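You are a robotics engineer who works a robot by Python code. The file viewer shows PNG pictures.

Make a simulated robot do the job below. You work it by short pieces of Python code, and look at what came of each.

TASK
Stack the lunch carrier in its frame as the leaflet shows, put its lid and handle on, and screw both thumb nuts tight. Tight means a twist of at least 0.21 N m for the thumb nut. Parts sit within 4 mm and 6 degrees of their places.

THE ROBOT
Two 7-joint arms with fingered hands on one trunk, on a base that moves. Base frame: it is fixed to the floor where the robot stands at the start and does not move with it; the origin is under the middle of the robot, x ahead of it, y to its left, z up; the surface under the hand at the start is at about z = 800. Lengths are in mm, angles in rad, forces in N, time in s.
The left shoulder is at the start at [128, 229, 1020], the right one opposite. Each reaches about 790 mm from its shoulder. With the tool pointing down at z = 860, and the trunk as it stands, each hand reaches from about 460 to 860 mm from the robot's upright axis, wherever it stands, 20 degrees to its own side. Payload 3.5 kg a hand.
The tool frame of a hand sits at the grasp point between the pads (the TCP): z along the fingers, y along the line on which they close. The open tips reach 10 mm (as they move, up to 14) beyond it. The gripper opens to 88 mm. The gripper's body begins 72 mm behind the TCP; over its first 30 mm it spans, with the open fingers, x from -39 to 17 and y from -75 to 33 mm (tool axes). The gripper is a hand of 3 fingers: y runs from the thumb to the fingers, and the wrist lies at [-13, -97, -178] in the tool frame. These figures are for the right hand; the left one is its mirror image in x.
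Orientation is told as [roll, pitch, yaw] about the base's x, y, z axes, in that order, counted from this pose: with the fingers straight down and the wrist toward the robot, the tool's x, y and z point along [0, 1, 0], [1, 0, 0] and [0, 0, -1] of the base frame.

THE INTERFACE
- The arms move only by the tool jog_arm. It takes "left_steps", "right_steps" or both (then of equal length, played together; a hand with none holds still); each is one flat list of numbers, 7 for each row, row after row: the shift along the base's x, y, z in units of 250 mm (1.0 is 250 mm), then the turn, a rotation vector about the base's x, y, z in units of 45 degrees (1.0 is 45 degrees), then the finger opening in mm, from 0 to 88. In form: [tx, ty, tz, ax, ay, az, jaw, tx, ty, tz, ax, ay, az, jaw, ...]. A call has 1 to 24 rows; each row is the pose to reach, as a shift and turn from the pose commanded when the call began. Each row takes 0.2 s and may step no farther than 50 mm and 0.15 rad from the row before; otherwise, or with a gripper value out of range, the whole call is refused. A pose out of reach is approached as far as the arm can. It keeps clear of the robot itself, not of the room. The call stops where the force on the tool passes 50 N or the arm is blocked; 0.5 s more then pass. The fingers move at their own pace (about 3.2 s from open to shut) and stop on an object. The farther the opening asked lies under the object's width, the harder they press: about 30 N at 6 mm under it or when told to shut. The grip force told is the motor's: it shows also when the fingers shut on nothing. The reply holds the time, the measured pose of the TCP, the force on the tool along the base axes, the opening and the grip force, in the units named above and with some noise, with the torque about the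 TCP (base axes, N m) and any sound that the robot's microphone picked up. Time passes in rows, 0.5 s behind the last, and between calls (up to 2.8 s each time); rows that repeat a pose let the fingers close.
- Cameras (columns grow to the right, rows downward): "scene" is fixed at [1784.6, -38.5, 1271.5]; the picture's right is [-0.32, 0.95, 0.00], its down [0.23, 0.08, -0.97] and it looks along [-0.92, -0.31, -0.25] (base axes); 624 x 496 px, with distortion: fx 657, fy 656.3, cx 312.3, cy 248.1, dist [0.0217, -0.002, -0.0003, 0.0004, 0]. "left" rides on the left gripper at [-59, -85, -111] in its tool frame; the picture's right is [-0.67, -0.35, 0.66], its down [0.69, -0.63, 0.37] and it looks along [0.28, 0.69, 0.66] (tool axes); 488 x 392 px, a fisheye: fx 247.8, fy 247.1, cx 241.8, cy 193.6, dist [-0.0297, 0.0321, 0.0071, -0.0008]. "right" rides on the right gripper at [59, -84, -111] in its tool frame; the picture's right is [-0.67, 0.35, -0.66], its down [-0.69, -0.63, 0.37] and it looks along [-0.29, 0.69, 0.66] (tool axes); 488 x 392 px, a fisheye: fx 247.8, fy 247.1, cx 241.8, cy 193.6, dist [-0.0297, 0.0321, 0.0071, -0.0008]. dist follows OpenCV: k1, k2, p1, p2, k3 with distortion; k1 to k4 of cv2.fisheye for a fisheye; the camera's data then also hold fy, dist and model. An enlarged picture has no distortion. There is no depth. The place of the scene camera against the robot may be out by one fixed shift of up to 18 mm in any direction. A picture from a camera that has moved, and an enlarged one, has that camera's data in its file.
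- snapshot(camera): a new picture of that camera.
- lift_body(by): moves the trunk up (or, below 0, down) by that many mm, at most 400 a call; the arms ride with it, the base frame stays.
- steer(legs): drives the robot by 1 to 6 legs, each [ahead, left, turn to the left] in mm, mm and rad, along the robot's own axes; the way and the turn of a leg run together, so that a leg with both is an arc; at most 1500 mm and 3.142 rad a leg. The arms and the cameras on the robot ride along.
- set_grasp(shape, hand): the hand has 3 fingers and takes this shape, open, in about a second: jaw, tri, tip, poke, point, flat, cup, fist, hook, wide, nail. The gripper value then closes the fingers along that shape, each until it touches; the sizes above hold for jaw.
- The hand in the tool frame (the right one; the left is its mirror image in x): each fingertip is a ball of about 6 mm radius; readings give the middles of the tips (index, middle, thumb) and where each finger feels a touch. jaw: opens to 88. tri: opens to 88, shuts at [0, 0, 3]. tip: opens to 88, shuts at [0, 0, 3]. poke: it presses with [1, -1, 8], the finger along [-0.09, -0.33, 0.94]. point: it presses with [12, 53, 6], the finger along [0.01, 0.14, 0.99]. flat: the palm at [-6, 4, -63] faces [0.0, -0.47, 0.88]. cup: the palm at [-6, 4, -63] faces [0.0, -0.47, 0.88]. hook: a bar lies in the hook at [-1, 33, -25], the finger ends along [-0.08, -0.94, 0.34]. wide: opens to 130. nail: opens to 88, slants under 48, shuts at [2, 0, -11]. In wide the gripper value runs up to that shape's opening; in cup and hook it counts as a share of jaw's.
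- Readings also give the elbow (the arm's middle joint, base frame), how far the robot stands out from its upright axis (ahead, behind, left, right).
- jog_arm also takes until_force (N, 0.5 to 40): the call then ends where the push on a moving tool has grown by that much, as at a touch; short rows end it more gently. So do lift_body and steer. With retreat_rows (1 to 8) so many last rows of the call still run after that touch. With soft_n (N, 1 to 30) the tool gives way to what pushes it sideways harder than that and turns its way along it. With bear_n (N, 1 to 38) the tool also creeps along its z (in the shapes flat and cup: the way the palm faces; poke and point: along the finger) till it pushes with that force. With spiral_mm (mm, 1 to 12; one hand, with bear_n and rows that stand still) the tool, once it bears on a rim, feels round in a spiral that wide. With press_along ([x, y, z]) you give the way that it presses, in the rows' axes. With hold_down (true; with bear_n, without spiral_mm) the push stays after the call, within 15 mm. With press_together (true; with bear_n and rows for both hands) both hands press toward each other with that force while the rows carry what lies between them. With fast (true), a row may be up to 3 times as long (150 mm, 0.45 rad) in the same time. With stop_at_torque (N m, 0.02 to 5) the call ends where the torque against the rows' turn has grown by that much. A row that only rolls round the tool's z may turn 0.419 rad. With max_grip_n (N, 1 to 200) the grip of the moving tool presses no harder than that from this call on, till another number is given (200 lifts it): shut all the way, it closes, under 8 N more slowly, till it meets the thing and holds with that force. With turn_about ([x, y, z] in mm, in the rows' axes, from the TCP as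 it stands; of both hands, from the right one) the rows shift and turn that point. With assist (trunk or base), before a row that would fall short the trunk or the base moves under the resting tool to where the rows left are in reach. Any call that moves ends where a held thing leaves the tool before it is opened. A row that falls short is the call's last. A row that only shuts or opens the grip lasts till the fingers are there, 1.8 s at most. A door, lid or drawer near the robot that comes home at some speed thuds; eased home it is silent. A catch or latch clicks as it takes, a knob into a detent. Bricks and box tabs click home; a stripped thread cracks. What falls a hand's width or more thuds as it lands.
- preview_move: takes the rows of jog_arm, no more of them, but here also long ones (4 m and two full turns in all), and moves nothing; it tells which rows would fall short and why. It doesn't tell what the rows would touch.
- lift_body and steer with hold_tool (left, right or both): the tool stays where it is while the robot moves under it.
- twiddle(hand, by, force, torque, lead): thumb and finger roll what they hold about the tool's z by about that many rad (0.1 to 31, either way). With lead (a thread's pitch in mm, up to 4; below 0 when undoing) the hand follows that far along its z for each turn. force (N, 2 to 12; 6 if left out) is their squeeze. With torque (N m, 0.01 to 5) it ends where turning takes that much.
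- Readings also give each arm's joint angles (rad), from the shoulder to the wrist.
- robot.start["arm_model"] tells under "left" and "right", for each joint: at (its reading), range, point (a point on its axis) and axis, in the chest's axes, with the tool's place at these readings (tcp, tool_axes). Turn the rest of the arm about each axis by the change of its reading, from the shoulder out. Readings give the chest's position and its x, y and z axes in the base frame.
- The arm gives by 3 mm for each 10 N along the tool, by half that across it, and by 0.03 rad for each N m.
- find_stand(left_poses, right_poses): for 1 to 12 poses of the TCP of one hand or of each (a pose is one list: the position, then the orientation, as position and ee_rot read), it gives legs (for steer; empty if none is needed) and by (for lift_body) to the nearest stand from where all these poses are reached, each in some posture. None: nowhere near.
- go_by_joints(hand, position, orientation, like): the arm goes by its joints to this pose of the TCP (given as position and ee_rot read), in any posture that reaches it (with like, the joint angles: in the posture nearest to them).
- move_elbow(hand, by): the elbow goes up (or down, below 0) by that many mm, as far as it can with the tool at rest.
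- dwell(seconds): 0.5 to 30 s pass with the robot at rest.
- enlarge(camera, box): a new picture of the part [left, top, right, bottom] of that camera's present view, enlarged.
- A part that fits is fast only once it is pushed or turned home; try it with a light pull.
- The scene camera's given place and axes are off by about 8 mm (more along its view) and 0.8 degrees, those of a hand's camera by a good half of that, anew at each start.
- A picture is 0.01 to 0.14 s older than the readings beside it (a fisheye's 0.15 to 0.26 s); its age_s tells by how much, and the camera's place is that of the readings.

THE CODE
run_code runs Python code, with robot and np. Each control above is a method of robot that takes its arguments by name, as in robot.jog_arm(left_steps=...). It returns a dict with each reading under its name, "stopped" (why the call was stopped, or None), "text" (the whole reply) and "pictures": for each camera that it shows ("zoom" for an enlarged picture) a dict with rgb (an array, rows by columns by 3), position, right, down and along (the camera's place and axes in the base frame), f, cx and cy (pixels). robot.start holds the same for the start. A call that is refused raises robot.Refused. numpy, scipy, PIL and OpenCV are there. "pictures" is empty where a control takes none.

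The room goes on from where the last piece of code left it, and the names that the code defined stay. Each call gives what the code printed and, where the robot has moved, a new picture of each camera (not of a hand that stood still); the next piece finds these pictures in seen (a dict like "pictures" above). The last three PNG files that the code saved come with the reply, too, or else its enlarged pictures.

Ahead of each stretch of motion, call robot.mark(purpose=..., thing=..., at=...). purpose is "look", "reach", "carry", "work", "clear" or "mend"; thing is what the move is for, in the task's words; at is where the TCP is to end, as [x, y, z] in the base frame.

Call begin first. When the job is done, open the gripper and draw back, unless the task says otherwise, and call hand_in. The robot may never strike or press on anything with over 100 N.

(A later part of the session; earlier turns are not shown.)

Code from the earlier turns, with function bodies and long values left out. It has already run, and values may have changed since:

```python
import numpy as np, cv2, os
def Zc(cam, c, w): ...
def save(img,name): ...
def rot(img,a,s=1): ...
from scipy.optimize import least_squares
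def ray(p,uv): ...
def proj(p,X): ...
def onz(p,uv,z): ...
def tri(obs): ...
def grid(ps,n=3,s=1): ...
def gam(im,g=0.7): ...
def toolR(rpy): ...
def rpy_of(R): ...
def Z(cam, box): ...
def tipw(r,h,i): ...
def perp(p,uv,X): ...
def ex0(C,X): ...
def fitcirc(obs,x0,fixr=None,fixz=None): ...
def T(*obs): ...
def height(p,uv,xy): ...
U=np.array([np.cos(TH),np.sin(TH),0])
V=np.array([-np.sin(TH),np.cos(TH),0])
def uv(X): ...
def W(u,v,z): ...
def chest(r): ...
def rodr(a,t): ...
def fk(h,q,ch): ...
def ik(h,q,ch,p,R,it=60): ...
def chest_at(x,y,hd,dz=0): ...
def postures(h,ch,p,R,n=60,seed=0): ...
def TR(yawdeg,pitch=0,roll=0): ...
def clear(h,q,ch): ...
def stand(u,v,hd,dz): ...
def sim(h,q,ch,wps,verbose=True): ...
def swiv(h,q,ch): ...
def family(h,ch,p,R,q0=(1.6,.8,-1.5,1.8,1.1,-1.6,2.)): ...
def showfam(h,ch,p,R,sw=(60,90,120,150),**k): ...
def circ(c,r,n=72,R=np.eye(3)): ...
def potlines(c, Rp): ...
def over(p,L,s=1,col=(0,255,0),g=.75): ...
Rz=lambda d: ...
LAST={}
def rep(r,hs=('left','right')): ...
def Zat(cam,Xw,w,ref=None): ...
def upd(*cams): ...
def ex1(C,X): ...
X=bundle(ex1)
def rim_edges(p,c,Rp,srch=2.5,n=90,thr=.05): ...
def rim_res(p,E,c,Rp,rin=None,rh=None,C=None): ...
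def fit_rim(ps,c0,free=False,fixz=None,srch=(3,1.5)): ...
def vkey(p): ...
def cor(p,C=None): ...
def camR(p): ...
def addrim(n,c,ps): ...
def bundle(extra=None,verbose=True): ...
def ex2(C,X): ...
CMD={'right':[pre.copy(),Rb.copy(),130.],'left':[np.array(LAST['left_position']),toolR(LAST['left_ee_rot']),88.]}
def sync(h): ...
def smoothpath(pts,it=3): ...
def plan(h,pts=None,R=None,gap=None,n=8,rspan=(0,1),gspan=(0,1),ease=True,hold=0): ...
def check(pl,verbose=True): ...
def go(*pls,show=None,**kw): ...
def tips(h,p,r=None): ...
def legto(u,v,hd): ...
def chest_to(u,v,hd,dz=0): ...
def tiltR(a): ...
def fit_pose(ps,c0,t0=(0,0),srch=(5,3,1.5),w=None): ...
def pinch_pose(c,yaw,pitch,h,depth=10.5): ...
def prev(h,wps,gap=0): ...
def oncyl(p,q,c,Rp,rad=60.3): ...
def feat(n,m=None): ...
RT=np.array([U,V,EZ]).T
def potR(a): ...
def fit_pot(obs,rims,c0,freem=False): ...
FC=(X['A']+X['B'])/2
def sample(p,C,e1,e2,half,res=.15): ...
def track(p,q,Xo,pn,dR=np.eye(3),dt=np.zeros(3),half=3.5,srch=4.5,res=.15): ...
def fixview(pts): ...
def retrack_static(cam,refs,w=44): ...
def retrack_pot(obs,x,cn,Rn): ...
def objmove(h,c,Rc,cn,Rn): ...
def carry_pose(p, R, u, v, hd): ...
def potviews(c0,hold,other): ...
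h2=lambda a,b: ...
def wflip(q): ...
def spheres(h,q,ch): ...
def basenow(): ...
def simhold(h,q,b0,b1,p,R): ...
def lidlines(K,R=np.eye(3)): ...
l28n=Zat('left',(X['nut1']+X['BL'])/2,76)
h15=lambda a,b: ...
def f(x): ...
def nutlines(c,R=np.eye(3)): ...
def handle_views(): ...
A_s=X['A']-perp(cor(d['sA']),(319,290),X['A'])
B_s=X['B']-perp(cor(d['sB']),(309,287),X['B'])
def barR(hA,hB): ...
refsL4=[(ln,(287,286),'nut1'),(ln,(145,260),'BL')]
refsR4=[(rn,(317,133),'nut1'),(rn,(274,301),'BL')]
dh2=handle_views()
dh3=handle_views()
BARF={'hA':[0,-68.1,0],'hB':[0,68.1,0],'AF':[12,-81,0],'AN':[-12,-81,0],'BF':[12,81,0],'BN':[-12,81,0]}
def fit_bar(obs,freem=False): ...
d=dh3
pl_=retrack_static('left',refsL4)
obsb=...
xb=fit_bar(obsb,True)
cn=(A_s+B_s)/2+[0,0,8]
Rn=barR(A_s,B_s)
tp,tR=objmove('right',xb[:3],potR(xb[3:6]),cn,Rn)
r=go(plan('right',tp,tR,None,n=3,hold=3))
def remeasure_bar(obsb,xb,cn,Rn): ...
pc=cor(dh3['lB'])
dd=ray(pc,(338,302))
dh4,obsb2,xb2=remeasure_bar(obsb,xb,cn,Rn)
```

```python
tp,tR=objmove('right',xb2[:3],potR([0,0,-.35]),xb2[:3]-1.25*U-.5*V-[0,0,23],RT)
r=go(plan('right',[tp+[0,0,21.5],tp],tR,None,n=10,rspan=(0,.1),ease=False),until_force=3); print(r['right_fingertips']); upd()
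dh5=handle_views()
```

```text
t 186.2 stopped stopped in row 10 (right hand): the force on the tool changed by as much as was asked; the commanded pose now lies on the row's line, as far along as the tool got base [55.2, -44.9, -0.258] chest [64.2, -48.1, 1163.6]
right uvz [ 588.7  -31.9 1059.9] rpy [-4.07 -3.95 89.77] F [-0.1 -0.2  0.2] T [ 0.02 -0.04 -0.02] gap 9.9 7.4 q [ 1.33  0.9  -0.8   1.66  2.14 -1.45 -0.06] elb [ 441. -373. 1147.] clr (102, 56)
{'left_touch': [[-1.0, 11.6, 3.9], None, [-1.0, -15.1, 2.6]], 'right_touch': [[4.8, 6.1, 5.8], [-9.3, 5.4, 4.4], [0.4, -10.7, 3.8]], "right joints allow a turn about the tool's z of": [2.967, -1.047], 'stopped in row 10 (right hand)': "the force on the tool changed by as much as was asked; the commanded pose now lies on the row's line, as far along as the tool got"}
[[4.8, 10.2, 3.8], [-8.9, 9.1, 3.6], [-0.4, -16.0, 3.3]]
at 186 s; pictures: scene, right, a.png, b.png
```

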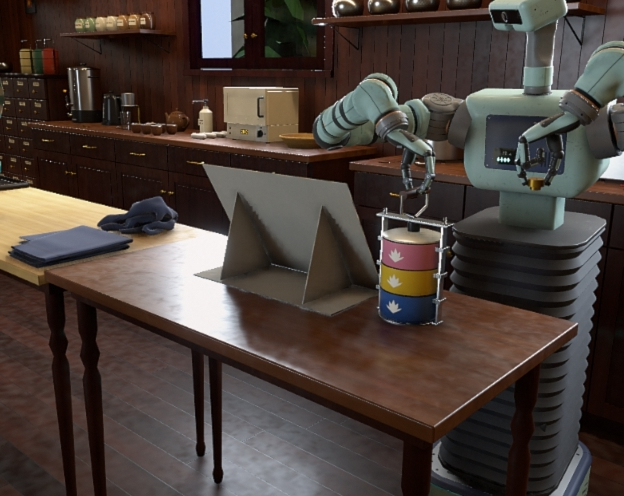

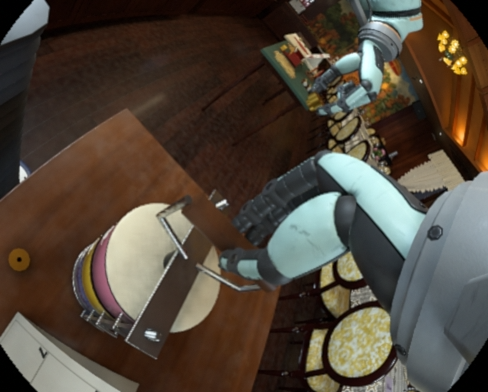

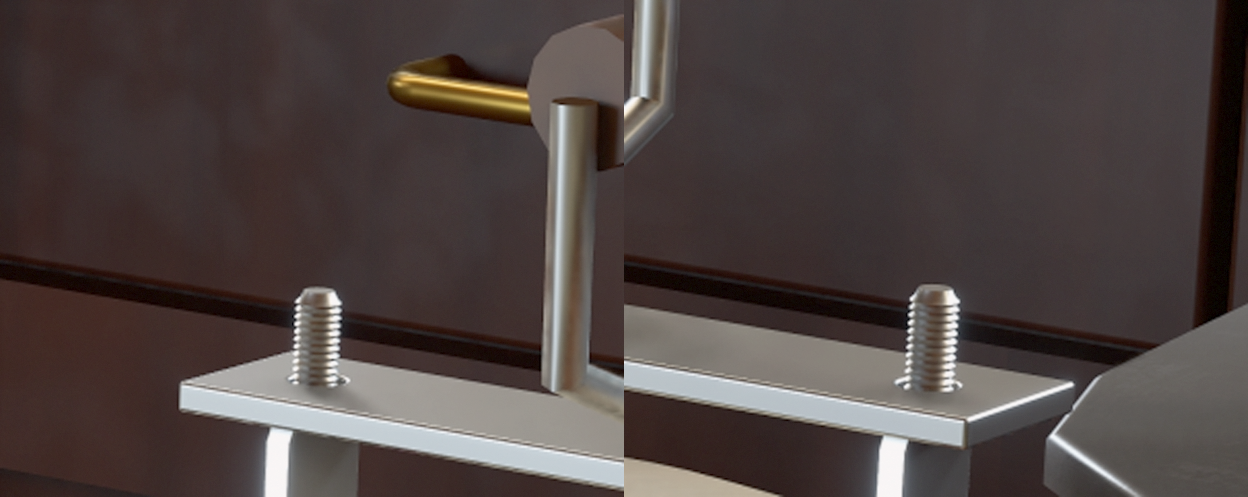

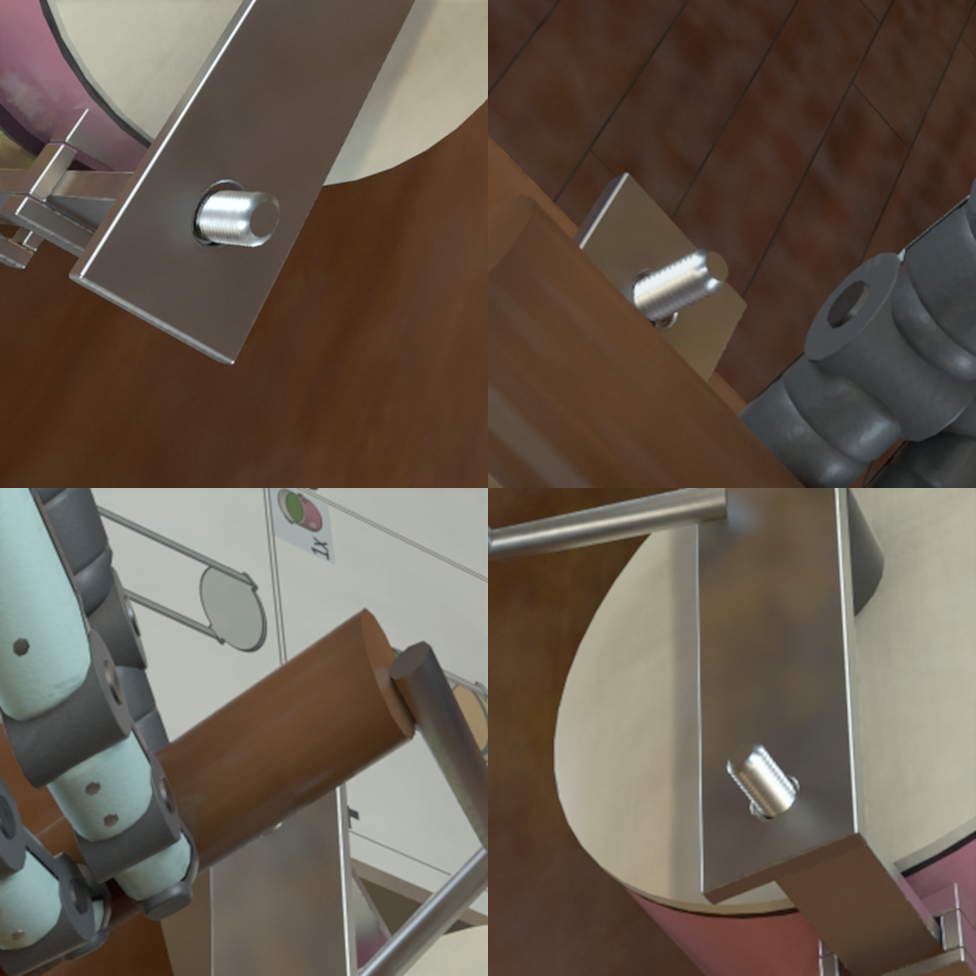

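```python
pn1=retrack_static('right',refsR4)[0][0]
vs=uv(onz(cor(l28n),[(207,283),(176,289),(165,309),(303,368),(287,386),(253,392),(208,382),(301,342)],818.6)-onz(cor(l28n),(231,335),818.6)); print(np.degrees(np.arctan2(vs[:,1],vs[:,0]))%30,np.hypot(vs[:,0],vs[:,1]))
N1=X['nut1'].copy()
CMD['right'][2]=40
pr=plan('right',[W(588,-34,1105),W(490,-125,1095),N1+[0,0,75]],TR(15),46,n=16,rspan=(.15,1)); check(pr)
CMD['right'][2]=0
pl=plan('left',[B_s+[0,0,75],B_s+[0,0,27]],TR(-10),None,n=9,hold=3,rspan=(0,.8)); check(pl)
save(gam(pn1['rgb']),'a.png')
```

```text
nut1 0.99 BL 1.0 right view [-1.208 -2.043 -0.087  0.014 -0.024  0.075] [0.2, 0.4]
[17.541 17.681 15.299 10.507 14.323 14.045  9.312  8.231] [13.784 14.607 13.85  14.01  14.224 14.167 14.892 13.463]
right step 27.0 0.124 clear [66 58] err 0.000 [ 1.01  1.03 -1.16  2.42  1.1  -1.8   2.01] | every row is in reach
left step 28.2 0.139 clear [167  28] err 0.000 [ 1.86  0.72 -1.47  1.73  1.58 -1.37  1.63] | every row is in reach
at 186 s; pictures: scene, a.png
```

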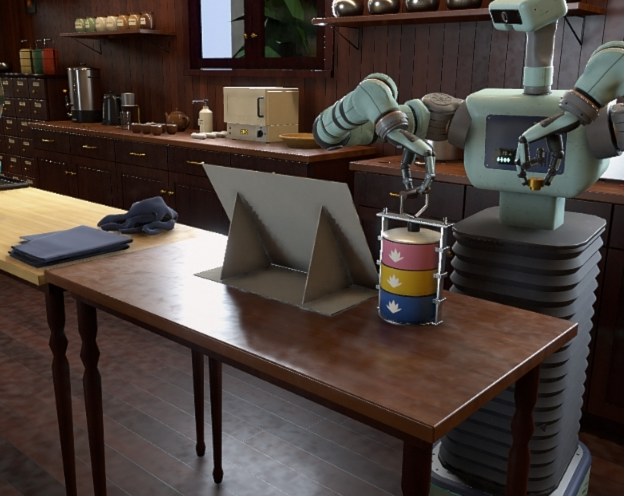

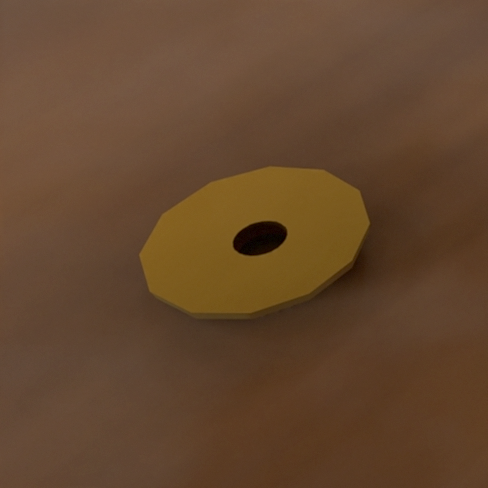

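```python
robot.mark(purpose='clear',thing='handle',at=W(588,-34,1105).tolist())
r=go(plan('right',None,None,40,n=1)); assert r['right_finger_gap']>25
robot.mark(purpose='reach',thing='near thumb nut',at=(N1+[0,0,75]).tolist())
r=go(pr); assert r['stopped'] is None
robot.mark(purpose='carry',thing='first thumb nut onto the left stud',at=(B_s+[0,0,14]).tolist())
r=go(pl); print(r['left_fingertips']); upd()
def nut_views(St,h,o):
    d=dict(s=Zat('scene',St+[0,0,12],40),h=Zat(h,St+[0,0,14],90),o=Zat(o,St+[0,0,12],50))
    save(gam(grid([d['s'],d['h'],d['o']])),'a.png'); return d
dn=nut_views(B_s,'left','right')
```

```text
t 187.8 stopped None base [55.2, -44.9, -0.258] chest [64.2, -48.1, 1163.6]
right uvz [ 588.9  -30.2 1059.8] rpy [-4.07 -3.95 89.77] F [0.7 0.1 0.4] T [ 0.   -0.03  0.04] gap 38.2 0.1 q [ 1.33  0.9  -0.8   1.67  2.14 -1.45 -0.06] elb [ 439. -374. 1145.] clr (102, 55)
{'left_mean force': [0.09, -0.01, -0.67], 'left_touch': [[-0.7, 11.9, 3.9], None, [-1.0, -16.2, 3.1]], 'right_mean force': [-0.13, 0.11, 0.23], "right joints allow a turn about the tool's z of": [2.967, -1.047]}
t 191.2 stopped None base [55.2, -44.9, -0.258] chest [64.6, -48.7, 1163.0]
right uvz [ 471.5 -103.7  893.1] rpy [-0.23  0.06 14.82] F [ 0.6 -0.1 -0.2] T [0.01 0.02 0.04] gap 45.5 0.0 q [ 1.    1.02 -1.16  2.43  1.11 -1.83  2.04] elb [ 390. -429. 1079.] clr (69, 73)
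{'left_touch': [[-0.4, 11.1, 3.9], None, [-0.7, -14.5, 3.3]], "right joints allow a turn about the tool's z of": [0.524, -5.585]}
t 194.3 stopped None base [55.2, -44.9, -0.258] chest [64.4, -49.0, 1163.9]
left uvz [ 592.2   34.6 1037.7] rpy [  0.17   0.06 -10.16] F [ 0.4 -0.1 -1. ] T [0.03 0.03 0.01] gap 20.5 6.3 q [ 1.83  0.73 -1.44  1.75  1.57 -1.39  1.64] elb [ 379.  328. 1251.] clr (168, 27)
{'left_mean force': [0.29, -0.19, -0.66], 'left_touch': [[-1.3, 12.5, 4.3], None, [0.4, -14.6, 3.1]], 'right_mean force': [0.05, -0.03, 0.05], "left joints allow a turn about the tool's z of": [2.269, -1.571]}
[[-1.0, 15.6, 3.6], [6.8, -2.0, -49.6], [-0.5, -18.9, 2.2]]
Traceback (most recent call last):
  File "code90", line 10, in <module>
    dn=nut_views(B_s,'left','right')
  File "code90", line 8, in nut_views
    d=dict(s=Zat('scene',St+[0,0,12],40),h=Zat(h,St+[0,0,14],90),o=Zat(o,St+[0,0,12],50))
                                                                   ~~~^^^^^^^^^^^^^^^^^^
  File "code14", line 4, in Zat
    return Z(cam,[max(0,c[0]-hw),max(0,c[1]-hh),min(Wd,c[0]+hw),min(H,c[1]+hh)])
  File "code6", line 12, in Z
    p=robot.enlarge(camera=cam, box=[int(round(b)) for b in box])['pictures']['zoom']; p['cam']=cam; return p
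      ~~~~~~~~~~~~~^^^^^^^^^^^^^^^^^^^^^^^^^^^^^^^^^^^^^^^^^^^^^^
Refused: -1 is not a number from 0 to 392
at 194 s; pictures: scene, right, left, 578_zoom.png, 579_zoom.png
```

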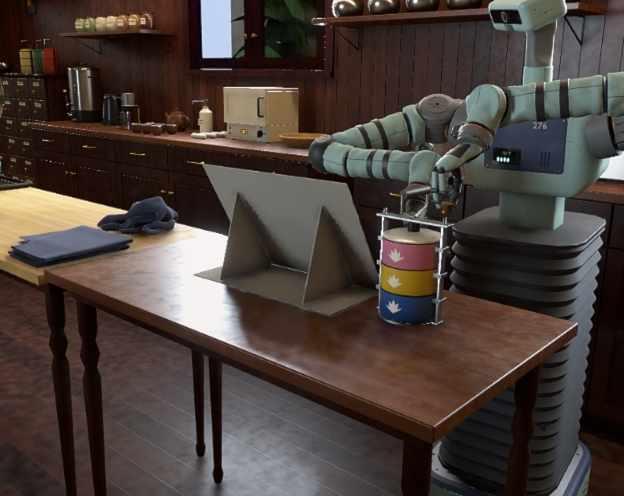

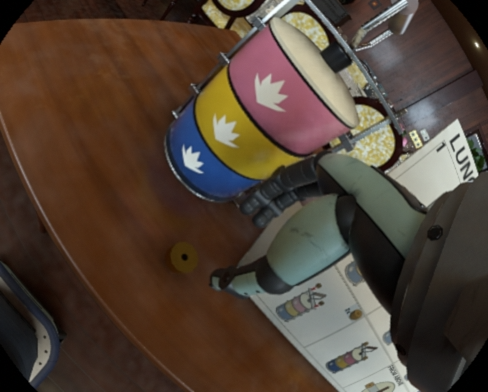

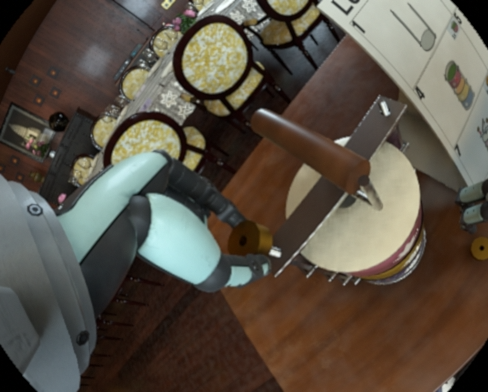

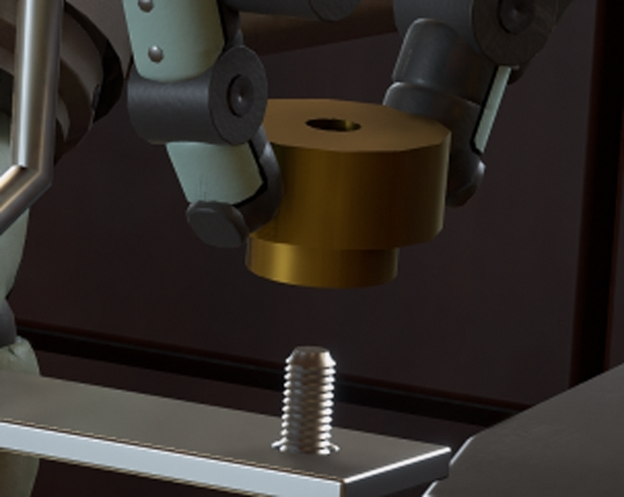

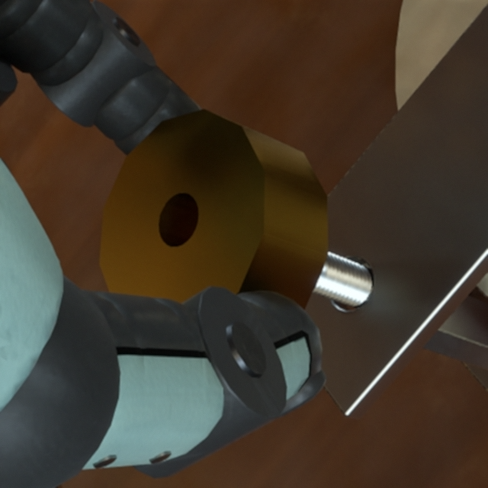

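```python
def nut_views(St,h):
    d=dict(s=Zat('scene',St+[0,0,12],40),h=Zat(h,St+[0,0,14],90),o=Zat(h,A_s if h=='left' else B_s,44))
    save(gam(grid([d['s'],d['h'],d['o']]),.6),'a.png'); return d
dn=nut_views(B_s,'left')
NR,NH=14.15,12.0
def nutpt(n,x):
    R=potR([x[3],x[4],0])
    if n=='top': return x[:3]
    if n=='bot': return x[:3]+R@[0,0,-18]
    a=np.radians(x[5]+30*n[0]); return x[:3]+R@[NR*np.cos(a),NR*np.sin(a),-NH*n[1]]
def fit_nut(obs,St,a0=None):
    best=None
    for a in ([a0] if a0 is not None else range(0,360,60)):
        f=lambda x: np.concatenate([perp(cor(p),q,nutpt(n,x))/.2 for p,n,q in obs])
        s=least_squares(f,np.r_[St+[0,0,25],0,0,a],loss='soft_l1')
        if best is None or s.cost<best.cost: best=s
    x=best.x; print([round(float(np.linalg.norm(perp(cor(p),q,nutpt(n,x)))),1) for p,n,q in obs],'tilt',x[3:],'bottom - stud tip',uv(nutpt('bot',x)-St)); return x
def nutwire(x): return [np.array([nutpt((k,l),x) for k in range(13)]) for l in(0,1)]+[circ(nutpt('bot',x),9.2,R=potR([x[3],x[4],0])),circ(x[:3],3.2,R=potR([x[3],x[4],0]))]
```

```text
at 194 s; pictures: a.png
```

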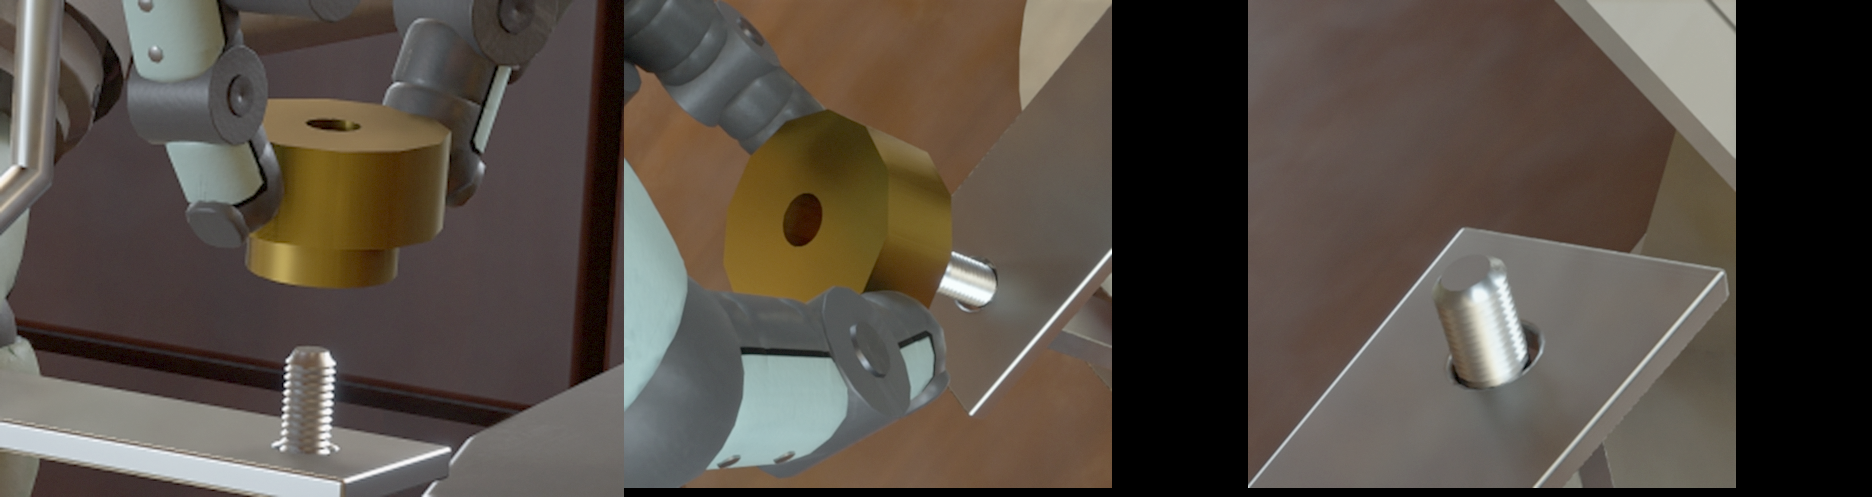

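```python
d=dn
print(uv(perp(cor(d['s']),(311,350),B_s)))
fixview([(d['o'],(218,271),A_s),(d['h'],(354,285),B_s-[0,0,12.3])])
obn=[(d['s'],'top',(333,124)),(d['s'],'bot',(322,274)),(d['h'],'top',(178.5,219.5))]+[(d['h'],n,q) for n,q in [((0,0),(204,110)),((-1,0),(244,127)),((-2,0),(264,169)),((-3,0),(264,231)),((-1,1),(305,153)),((-2,1),(327,193)),((-3,1),(327,254))]]
xn=fit_nut(obn,B_s)
Rt=toolR(LAST['left_ee_rot']); print('nut in tool',(xn[:3]-LAST['left_position'])@Rt)
save(grid([over(d['s'],nutwire(xn)),over(d['h'],nutwire(xn)+[circ(B_s,3),circ(B_s-[0,0,12],3)])],2),'a.png')
```

```text
[ 0.097 -0.231  0.142]
left view [ 0.041 -1.193  0.443  0.043 -0.004  0.062] [0.4, 0.6]
[0.6, 0.6, 0.2, 0.0, 0.3, 0.1, 0.1, 0.3, 0.4, 0.2] tilt [ -1.461   2.885 -54.394] bottom - stud tip [-2.197 -0.507  9.345]
nut in tool [-0.695 -1.761 -4.27 ]
at 194 s; pictures: a.png
```

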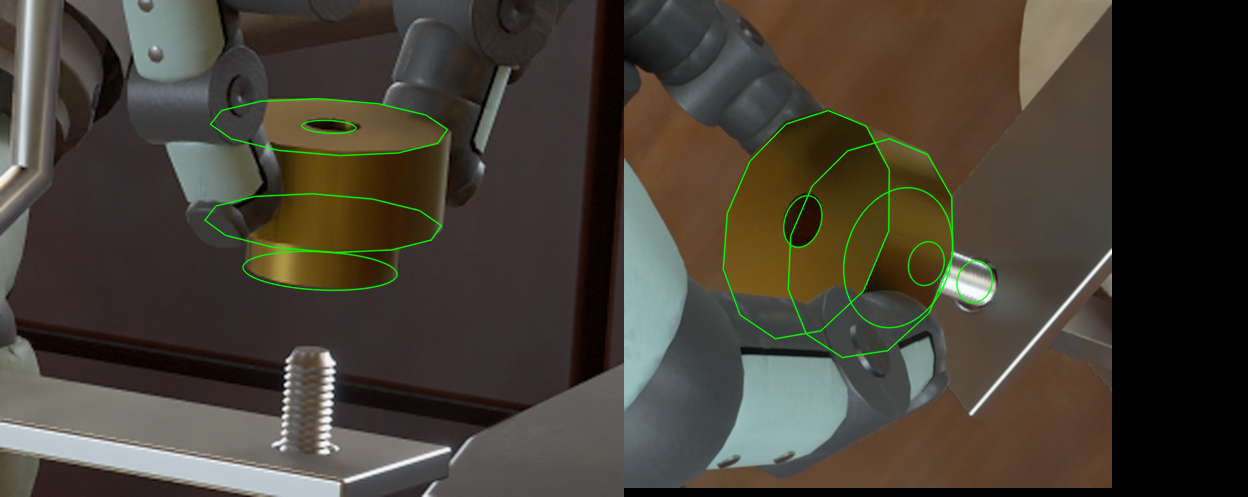

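```python
nb=nutpt('bot',xn)
tp,tR=objmove('left',nb,potR([-.9,1.3,0]),nb+2.35*U+.2*V-[0,0,7],RT)
r=go(plan('left',tp,tR,None,n=2,hold=2)); upd(); dn2=nut_views(B_s,'left')
def renut(obn,xn,d,d2,St,dR,dt,refs):
    pts=[]
    for k,q,Xk,hf in refs:
        qn,sc=track(d[k],q,Xk,d2[k],half=hf); print('ref',qn.round(),round(sc,2))
        if sc>.6: pts.append((d2[k],qn,Xk))
    fixview(pts); o2=[]
    for p,n,q in obn:
        pn=d2['s' if p['cam']=='scene' else 'h']; qn,sc=track(p,q,nutpt(n,xn),pn,dR,dt,half=(10 if n=='bot' else 4.5))
        if sc>.6: o2.append((pn,n,qn))
    print([(p['cam'][0],n) for p,n,q in o2]); return o2,fit_nut(o2,St,xn[5])
pc=cor(dn['h']); CBN=onz(pc,(347,414),B_s[2]-12)
obn2,xn2=renut(obn,xn,dn,dn2,B_s,np.eye(3),2.35*U+.2*V-[0,0,7],[('o',(218,271),A_s,3),('h',(347,414),CBN,3)])
save(grid([over(dn2['s'],nutwire(xn2)),over(dn2['h'],nutwire(xn2)+[circ(B_s,3),circ(B_s-[0,0,12],3)])],2),'b.png')
```

```text
t 195.2 stopped None base [55.2, -44.9, -0.258] chest [64.4, -49.0, 1163.9]
left uvz [ 593.1   32.7 1033.8] rpy [  0.92  -0.86 -10.27] F [-0.4  0.3  0.1] T [ 0.01 -0.01  0.01] gap 20.5 5.9 q [ 1.82  0.72 -1.45  1.75  1.53 -1.39  1.66] elb [ 383.  324. 1248.] clr (167, 24)
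{'left_mean force': [-0.25, 0.07, -0.33], 'left_touch': [[-0.6, 11.6, 3.9], None, [-0.1, -14.9, 3.1]], 'right_mean force': [-0.13, 0.17, -0.09], "left joints allow a turn about the tool's z of": [2.269, -1.571]}
ref [227. 277.] 0.89
ref [356. 425.] 0.99
left view [-0.191 -1.405  0.249  0.025 -0.006  0.008] [0.0, 0.1]
[('s', 'top'), ('l', 'top'), ('l', (0, 0)), ('l', (-1, 0)), ('l', (-2, 0)), ('l', (-3, 0)), ('l', (-1, 1)), ('l', (-2, 1)), ('l', (-3, 1))]
[0.1, 0.1, 0.2, 0.2, 0.3, 0.2, 0.1, 0.4, 0.2] tilt [ -1.642   1.36  -56.354] bottom - stud tip [0.705 0.04  3.286]
at 195 s; pictures: scene, left, a.png, b.png
```

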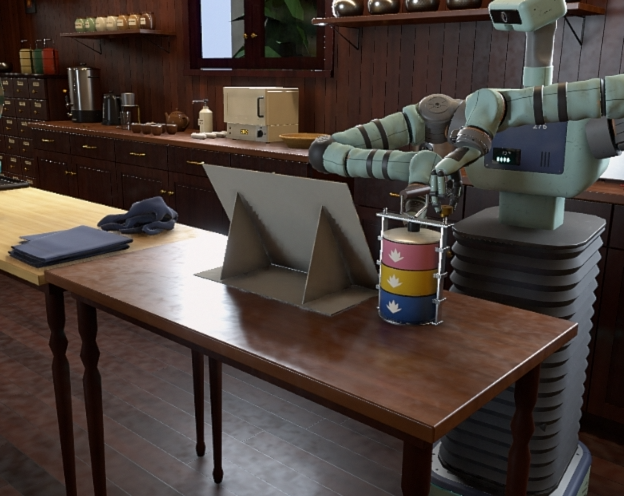

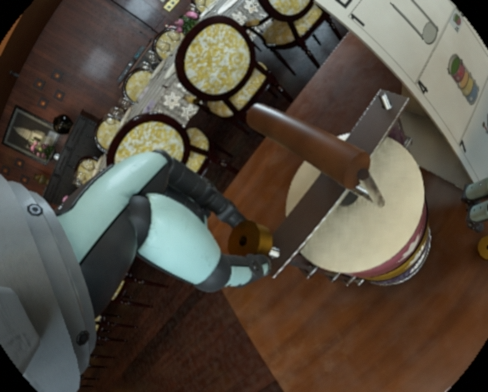

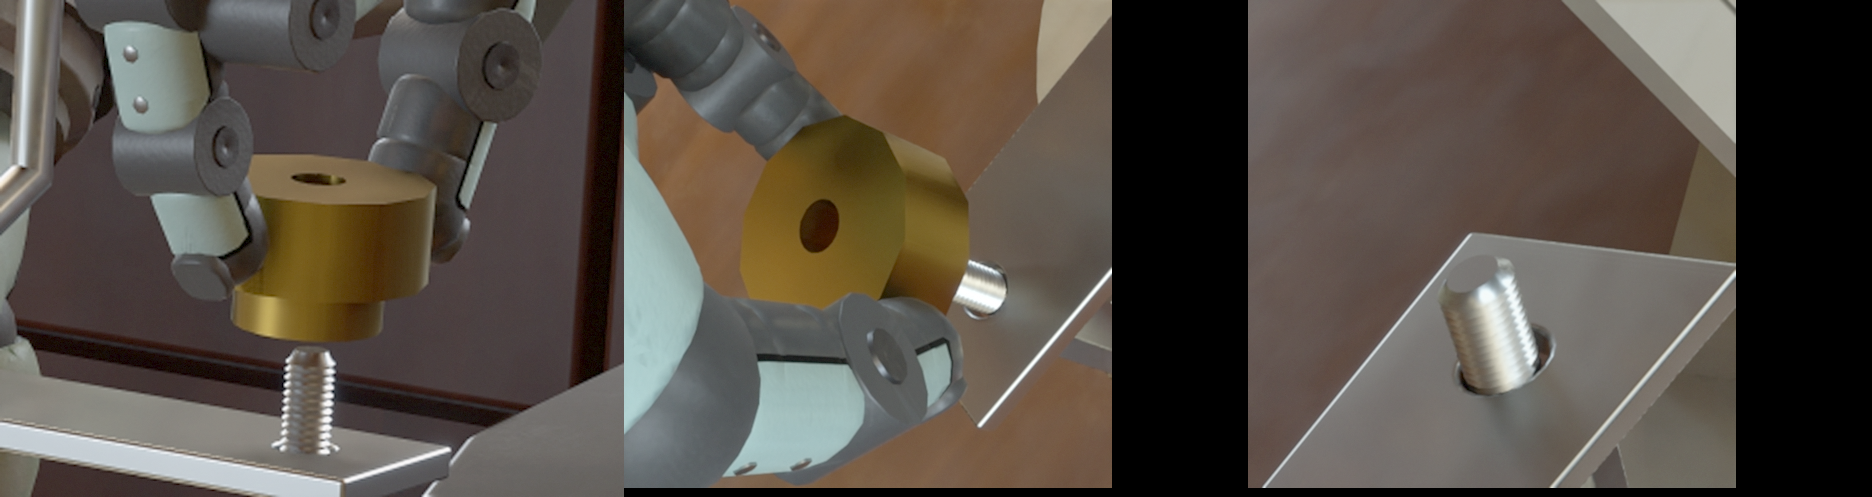

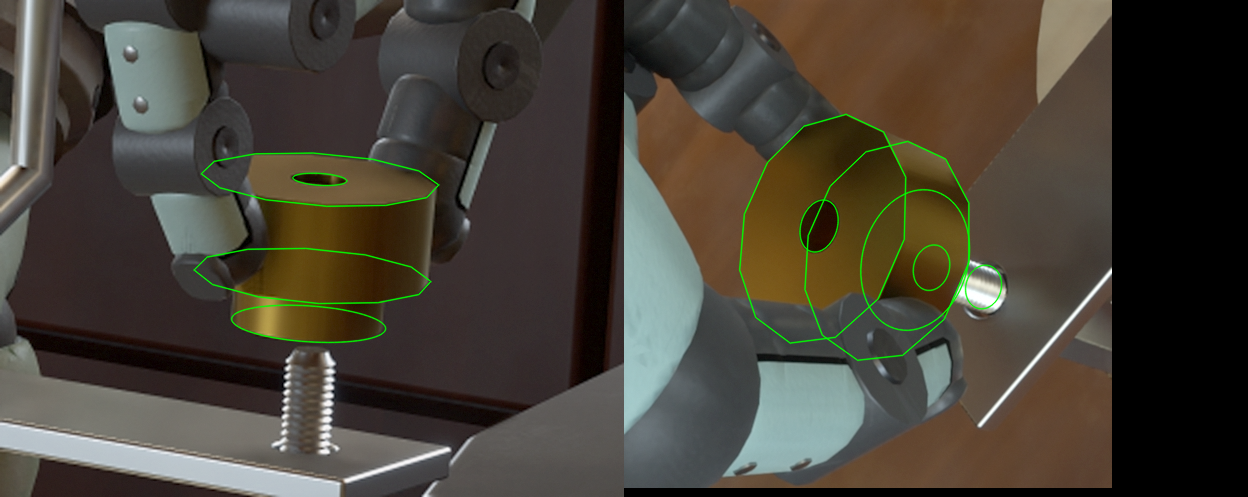

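```python
tp=CMD['left'][0]-.6*U-[0,0,9]
z_before=LAST['left_position'][2]
r=go(plan('left',[tp+[0,0,7.5],tp],None,None,n=9,ease=False),until_force=2); print(r['left_fingertips'],z_before-r['left_position'][2]); upd(); dn3=nut_views(B_s,'left')
obn3,xn3=renut(obn2,xn2,dn2,dn3,B_s,np.eye(3),-.6*U-[0,0,z_before-r['left_position'][2]],[('o',(227,277),A_s,3),('h',(356,425),CBN,3)])
```

```text
t 197.2 stopped stopped in row 7 (left hand): the force on the tool changed by as much as was asked; the commanded pose now lies on the row's line, as far along as the tool got base [55.2, -44.9, -0.258] chest [64.3, -48.9, 1163.8]
left uvz [ 595.7   34.  1028.7] rpy [  0.92  -0.86 -10.27] F [ 1.2 -0.2  0.9] T [-0.02  0.01  0.  ] gap 20.9 6.2 q [ 1.82  0.71 -1.45  1.75  1.52 -1.39  1.66] elb [ 382.  325. 1247.] clr (167, 21)
{'left_touch': [[-1.7, 11.8, 4.0], None, [-0.1, -15.7, 2.6]], "left joints allow a turn about the tool's z of": [2.269, -1.571], 'stopped in row 7 (left hand)': "the force on the tool changed by as much as was asked; the commanded pose now lies on the row's line, as far along as the tool got"}
[[-1.0, 15.6, 3.6], [6.8, -2.0, -49.6], [-0.5, -18.9, 2.2]] 5.099999999999909
ref [229. 277.] 0.97
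ref [368. 414.] 0.98
left view [-0.959 -0.239 -0.612  0.004 -0.01  -0.014] [0.1, 0.1]
[('s', 'top'), ('l', 'top'), ('l', (0, 0)), ('l', (-1, 0)), ('l', (-2, 0)), ('l', (-3, 0)), ('l', (-1, 1)), ('l', (-2, 1)), ('l', (-3, 1))]
[0.0, 0.2, 0.3, 0.3, 0.4, 0.5, 0.1, 0.4, 0.2] tilt [ -0.798  -0.029 -57.581] bottom - stud tip [ 1.903  0.128 -0.09 ]
at 197 s; pictures: scene, left, a.png
```

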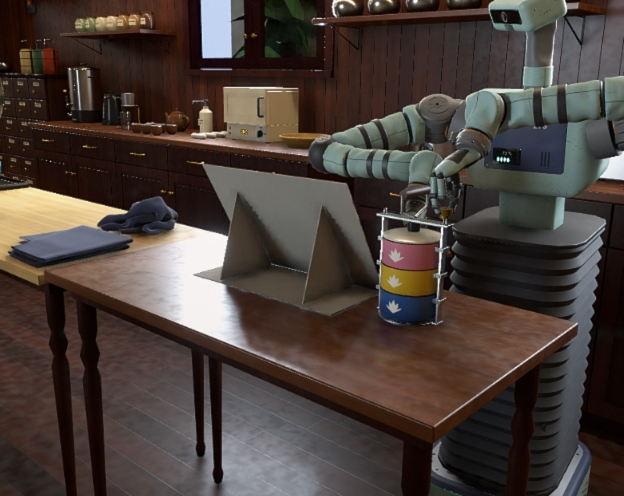

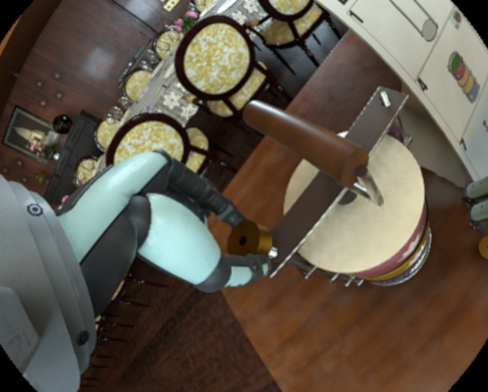

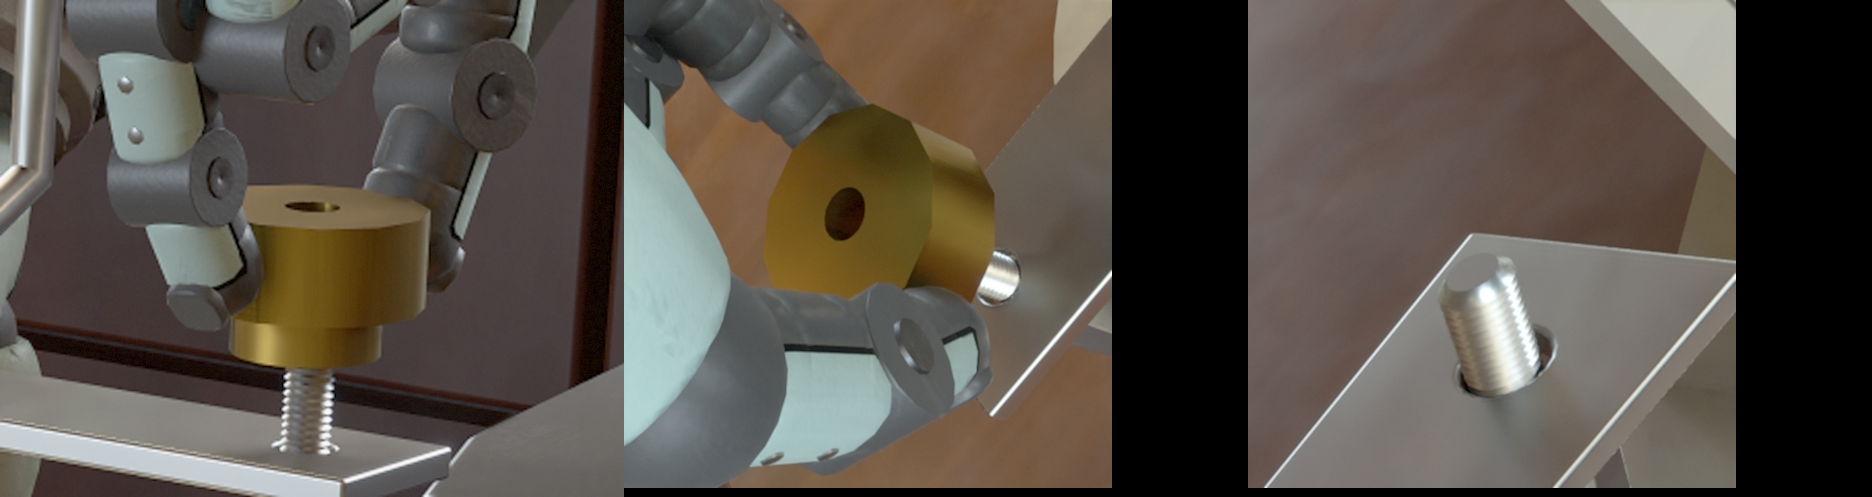

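```python
p_before=np.array(LAST['left_position'])
r=go(plan('left',CMD['left'][0]-1.7*U,None,None,n=3,hold=3),bear_n=1.5); print(r['left_fingertips'],uv(r['left_position']-p_before)); upd(); dn4=nut_views(B_s,'left')
obn4,xn4=renut(obn3,xn3,dn3,dn4,B_s,np.eye(3),r['left_position']-p_before,[('o',(229,277),A_s,3),('h',(368,414),CBN,3)])
```

```text
t 198.7 stopped None base [55.2, -44.9, -0.258] chest [64.4, -49.0, 1163.8]
left uvz [ 593.4   34.4 1026.6] rpy [  0.92  -0.92 -10.04] F [-0.7 -0.4 -0.1] T [-0.   -0.02  0.  ] gap 20.9 6.6 q [ 1.82  0.72 -1.46  1.76  1.52 -1.39  1.67] elb [ 380.  325. 1243.] clr (167, 18)
{'left_mean force': [0.0, -0.05, -0.67], 'left_touch': [[-0.8, 11.6, 3.6], None, [-1.2, -15.1, 3.9]], 'right_mean force': [0.17, -0.01, 0.01], "left joints allow a turn about the tool's z of": [2.269, -1.571]}
[[-1.0, 15.6, 3.6], [6.8, -2.0, -49.6], [-1.3, -19.0, 2.5]] [-2.251  0.481 -2.1  ]
ref [224. 300.] 0.96
ref [371. 446.] 0.89
left view [-0.617 -2.688 -0.186  0.031 -0.008  0.017] [0.1, 0.2]
[('s', 'top'), ('l', 'top'), ('l', (0, 0)), ('l', (-1, 0)), ('l', (-2, 0)), ('l', (-3, 0)), ('l', (-1, 1)), ('l', (-2, 1)), ('l', (-3, 1))]
[0.1, 0.0, 0.3, 0.3, 0.6, 0.4, 0.0, 0.4, 0.2] tilt [ -2.514  -0.099 -55.843] bottom - stud tip [ 0.66  -0.021 -2.146]
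at 199 s; pictures: scene, a.png
```

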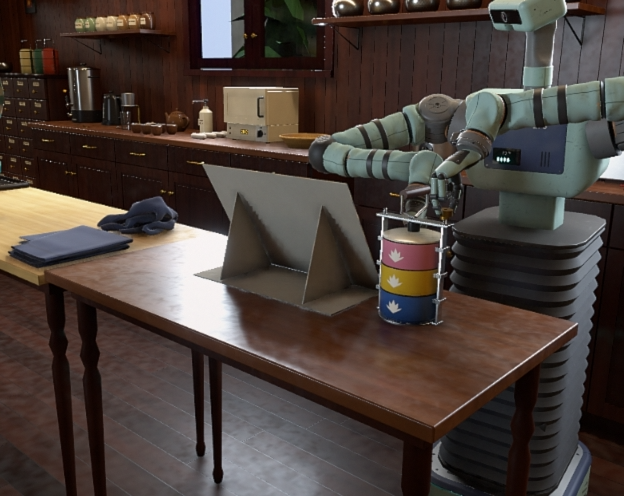

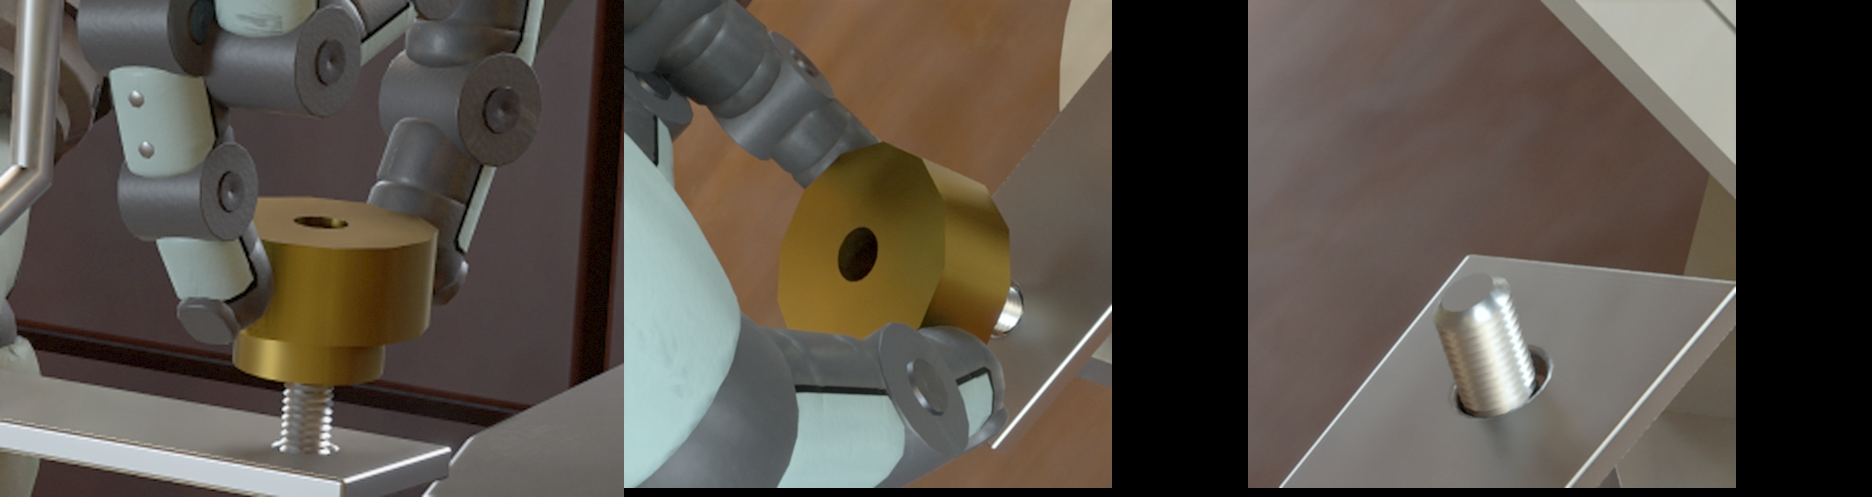

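```python
upd()
ob=nut_views(B_s,'left')
print(LAST.keys() if isinstance(LAST,dict) else LAST)
```

```text
dict_keys(['stopped', 'text', 'time_s', 'left_position', 'left_ee_rot', 'left_ft_force', 'left_ft_torque', 'left_finger_gap', 'left_grasp_force', 'left_shape', 'left_fingertips', 'left_joint angles', 'left_elbow', 'right_position', 'right_ee_rot', 'right_ft_force', 'right_ft_torque', 'right_finger_gap', 'right_grasp_force', 'right_shape', 'right_fingertips', 'right_joint angles', 'right_elbow', 'trunk travel left (down, up)', 'robot x, y, heading', 'stands out', 'chest position', 'chest axes', "right joints allow a turn about the tool's z of", 'left_mean force', 'right_mean force', 'right_touch', "left joints allow a turn about the tool's z of", 'stopped in row 24 (right hand)', 'left_touch', 'stopped in row 19 (left hand)', 'stopped in row 9 (left hand)', 'stopped in row 14 (left hand)', 'stopped in row 10 (right hand)', 'stopped in row 7 (left hand)'])
at 199 s; pictures: a.png
```

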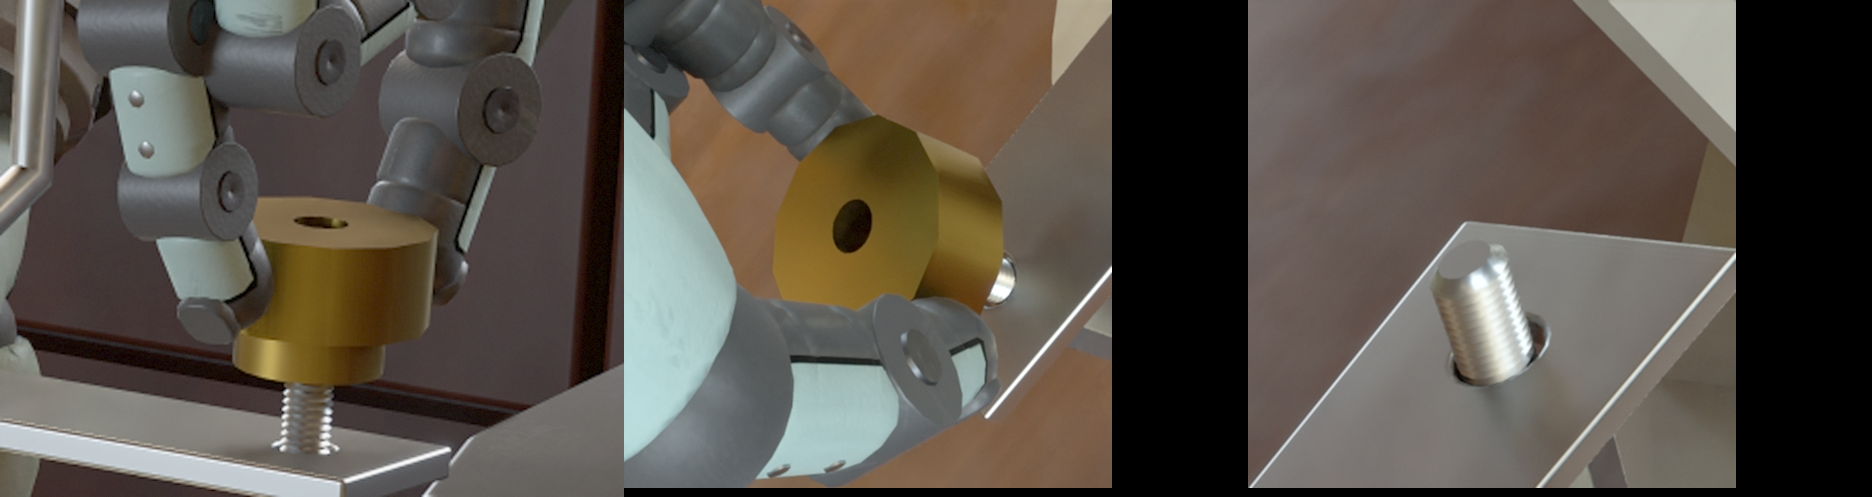

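```python
sync('left')
robot.mark(purpose='work',thing='thumb nut on the left stud',at=(CMD['left'][0]+[0,0,-10]).tolist())
r=go(plan('left',n=4),bear_n=2.5)
print(r['text'])
sync('left')
upd()
ob=nut_views(B_s,'left')
```

```text
t 199.9 stopped None base [55.2, -44.9, -0.258] chest [64.4, -49.0, 1163.8]
left uvz [ 592.9   35.  1023. ] rpy [  0.86  -0.8  -10.21] F [-0.4 -0.1 -0.4] T [ 0.04 -0.01  0.01] gap 20.9 5.9 q [ 1.81  0.72 -1.46  1.76  1.51 -1.38  1.67] elb [ 380.  324. 1241.] clr (168, 16)
{'left_mean force': [-0.02, -0.31, -0.45], 'left_touch': [[-1.3, 12.4, 3.2], None, [-1.7, -14.6, 2.7]], 'right_mean force': [0.03, 0.01, 0.25], "left joints allow a turn about the tool's z of": [2.269, -1.571]}
time_s: 199.9
left_position: [561.7, -192.9, 1023.0]
left_ee_rot: [0.015, -0.014, -0.568]
left_ft_force: [-0.4, 0.1, -0.4]
left_mean force: [-0.02, -0.31, -0.45]
left_ft_torque: [0.03, -0.02, 0.01]
left_finger_gap: 20.9
left_grasp_force: 5.9
left_shape: tip
left_fingertips: [[-1.0, 15.6, 3.6], [6.8, -2.0, -49.6], [-1.3, -19.0, 2.5]]
left_touch: [[-1.3, 12.4, 3.2], -, [-1.7, -14.6, 2.7]]
left_joint angles: [1.808, 0.716, -1.459, 1.763, 1.506, -1.381, 1.667]
left_elbow: [474.7, 155.2, 1240.9]
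right_position: [396.3, -276.9, 892.7]
right_ee_rot: [-0.002, 0.001, -0.131]
right_ft_force: [0.4, 0.9, -0.1]
right_mean force: [0.03, 0.01, 0.25]
right_ft_torque: [0.02, 0.03, -0.01]
right_finger_gap: 45.5
right_grasp_force: 0.0
right_shape: jaw
right_fingertips: [[5.3, 27.6, 2.4], [-8.7, 27.8, 3.7], [-0.6, -29.7, 2.9]]
right_joint angles: [1.005, 1.023, -1.161, 2.431, 1.108, -1.831, 2.033]
right_elbow: [197.5, -545.3, 1079.3]
left joints allow a turn about the tool's z of: [2.269, -1.571]
trunk travel left (down, up): [-240.0, 214.0]
robot x, y, heading: [55.2, -44.9, -0.258]
stands out: [567.0, 264.0, 362.0, 507.0]
chest position: [64.4, -49.0, 1163.8]
chest axes: [[0.9583, -0.2566, -0.1254], [0.2587, 0.9659, 0.0007], [0.121, -0.0331, 0.9921]]
at 200 s; pictures: scene, left, a.png
```

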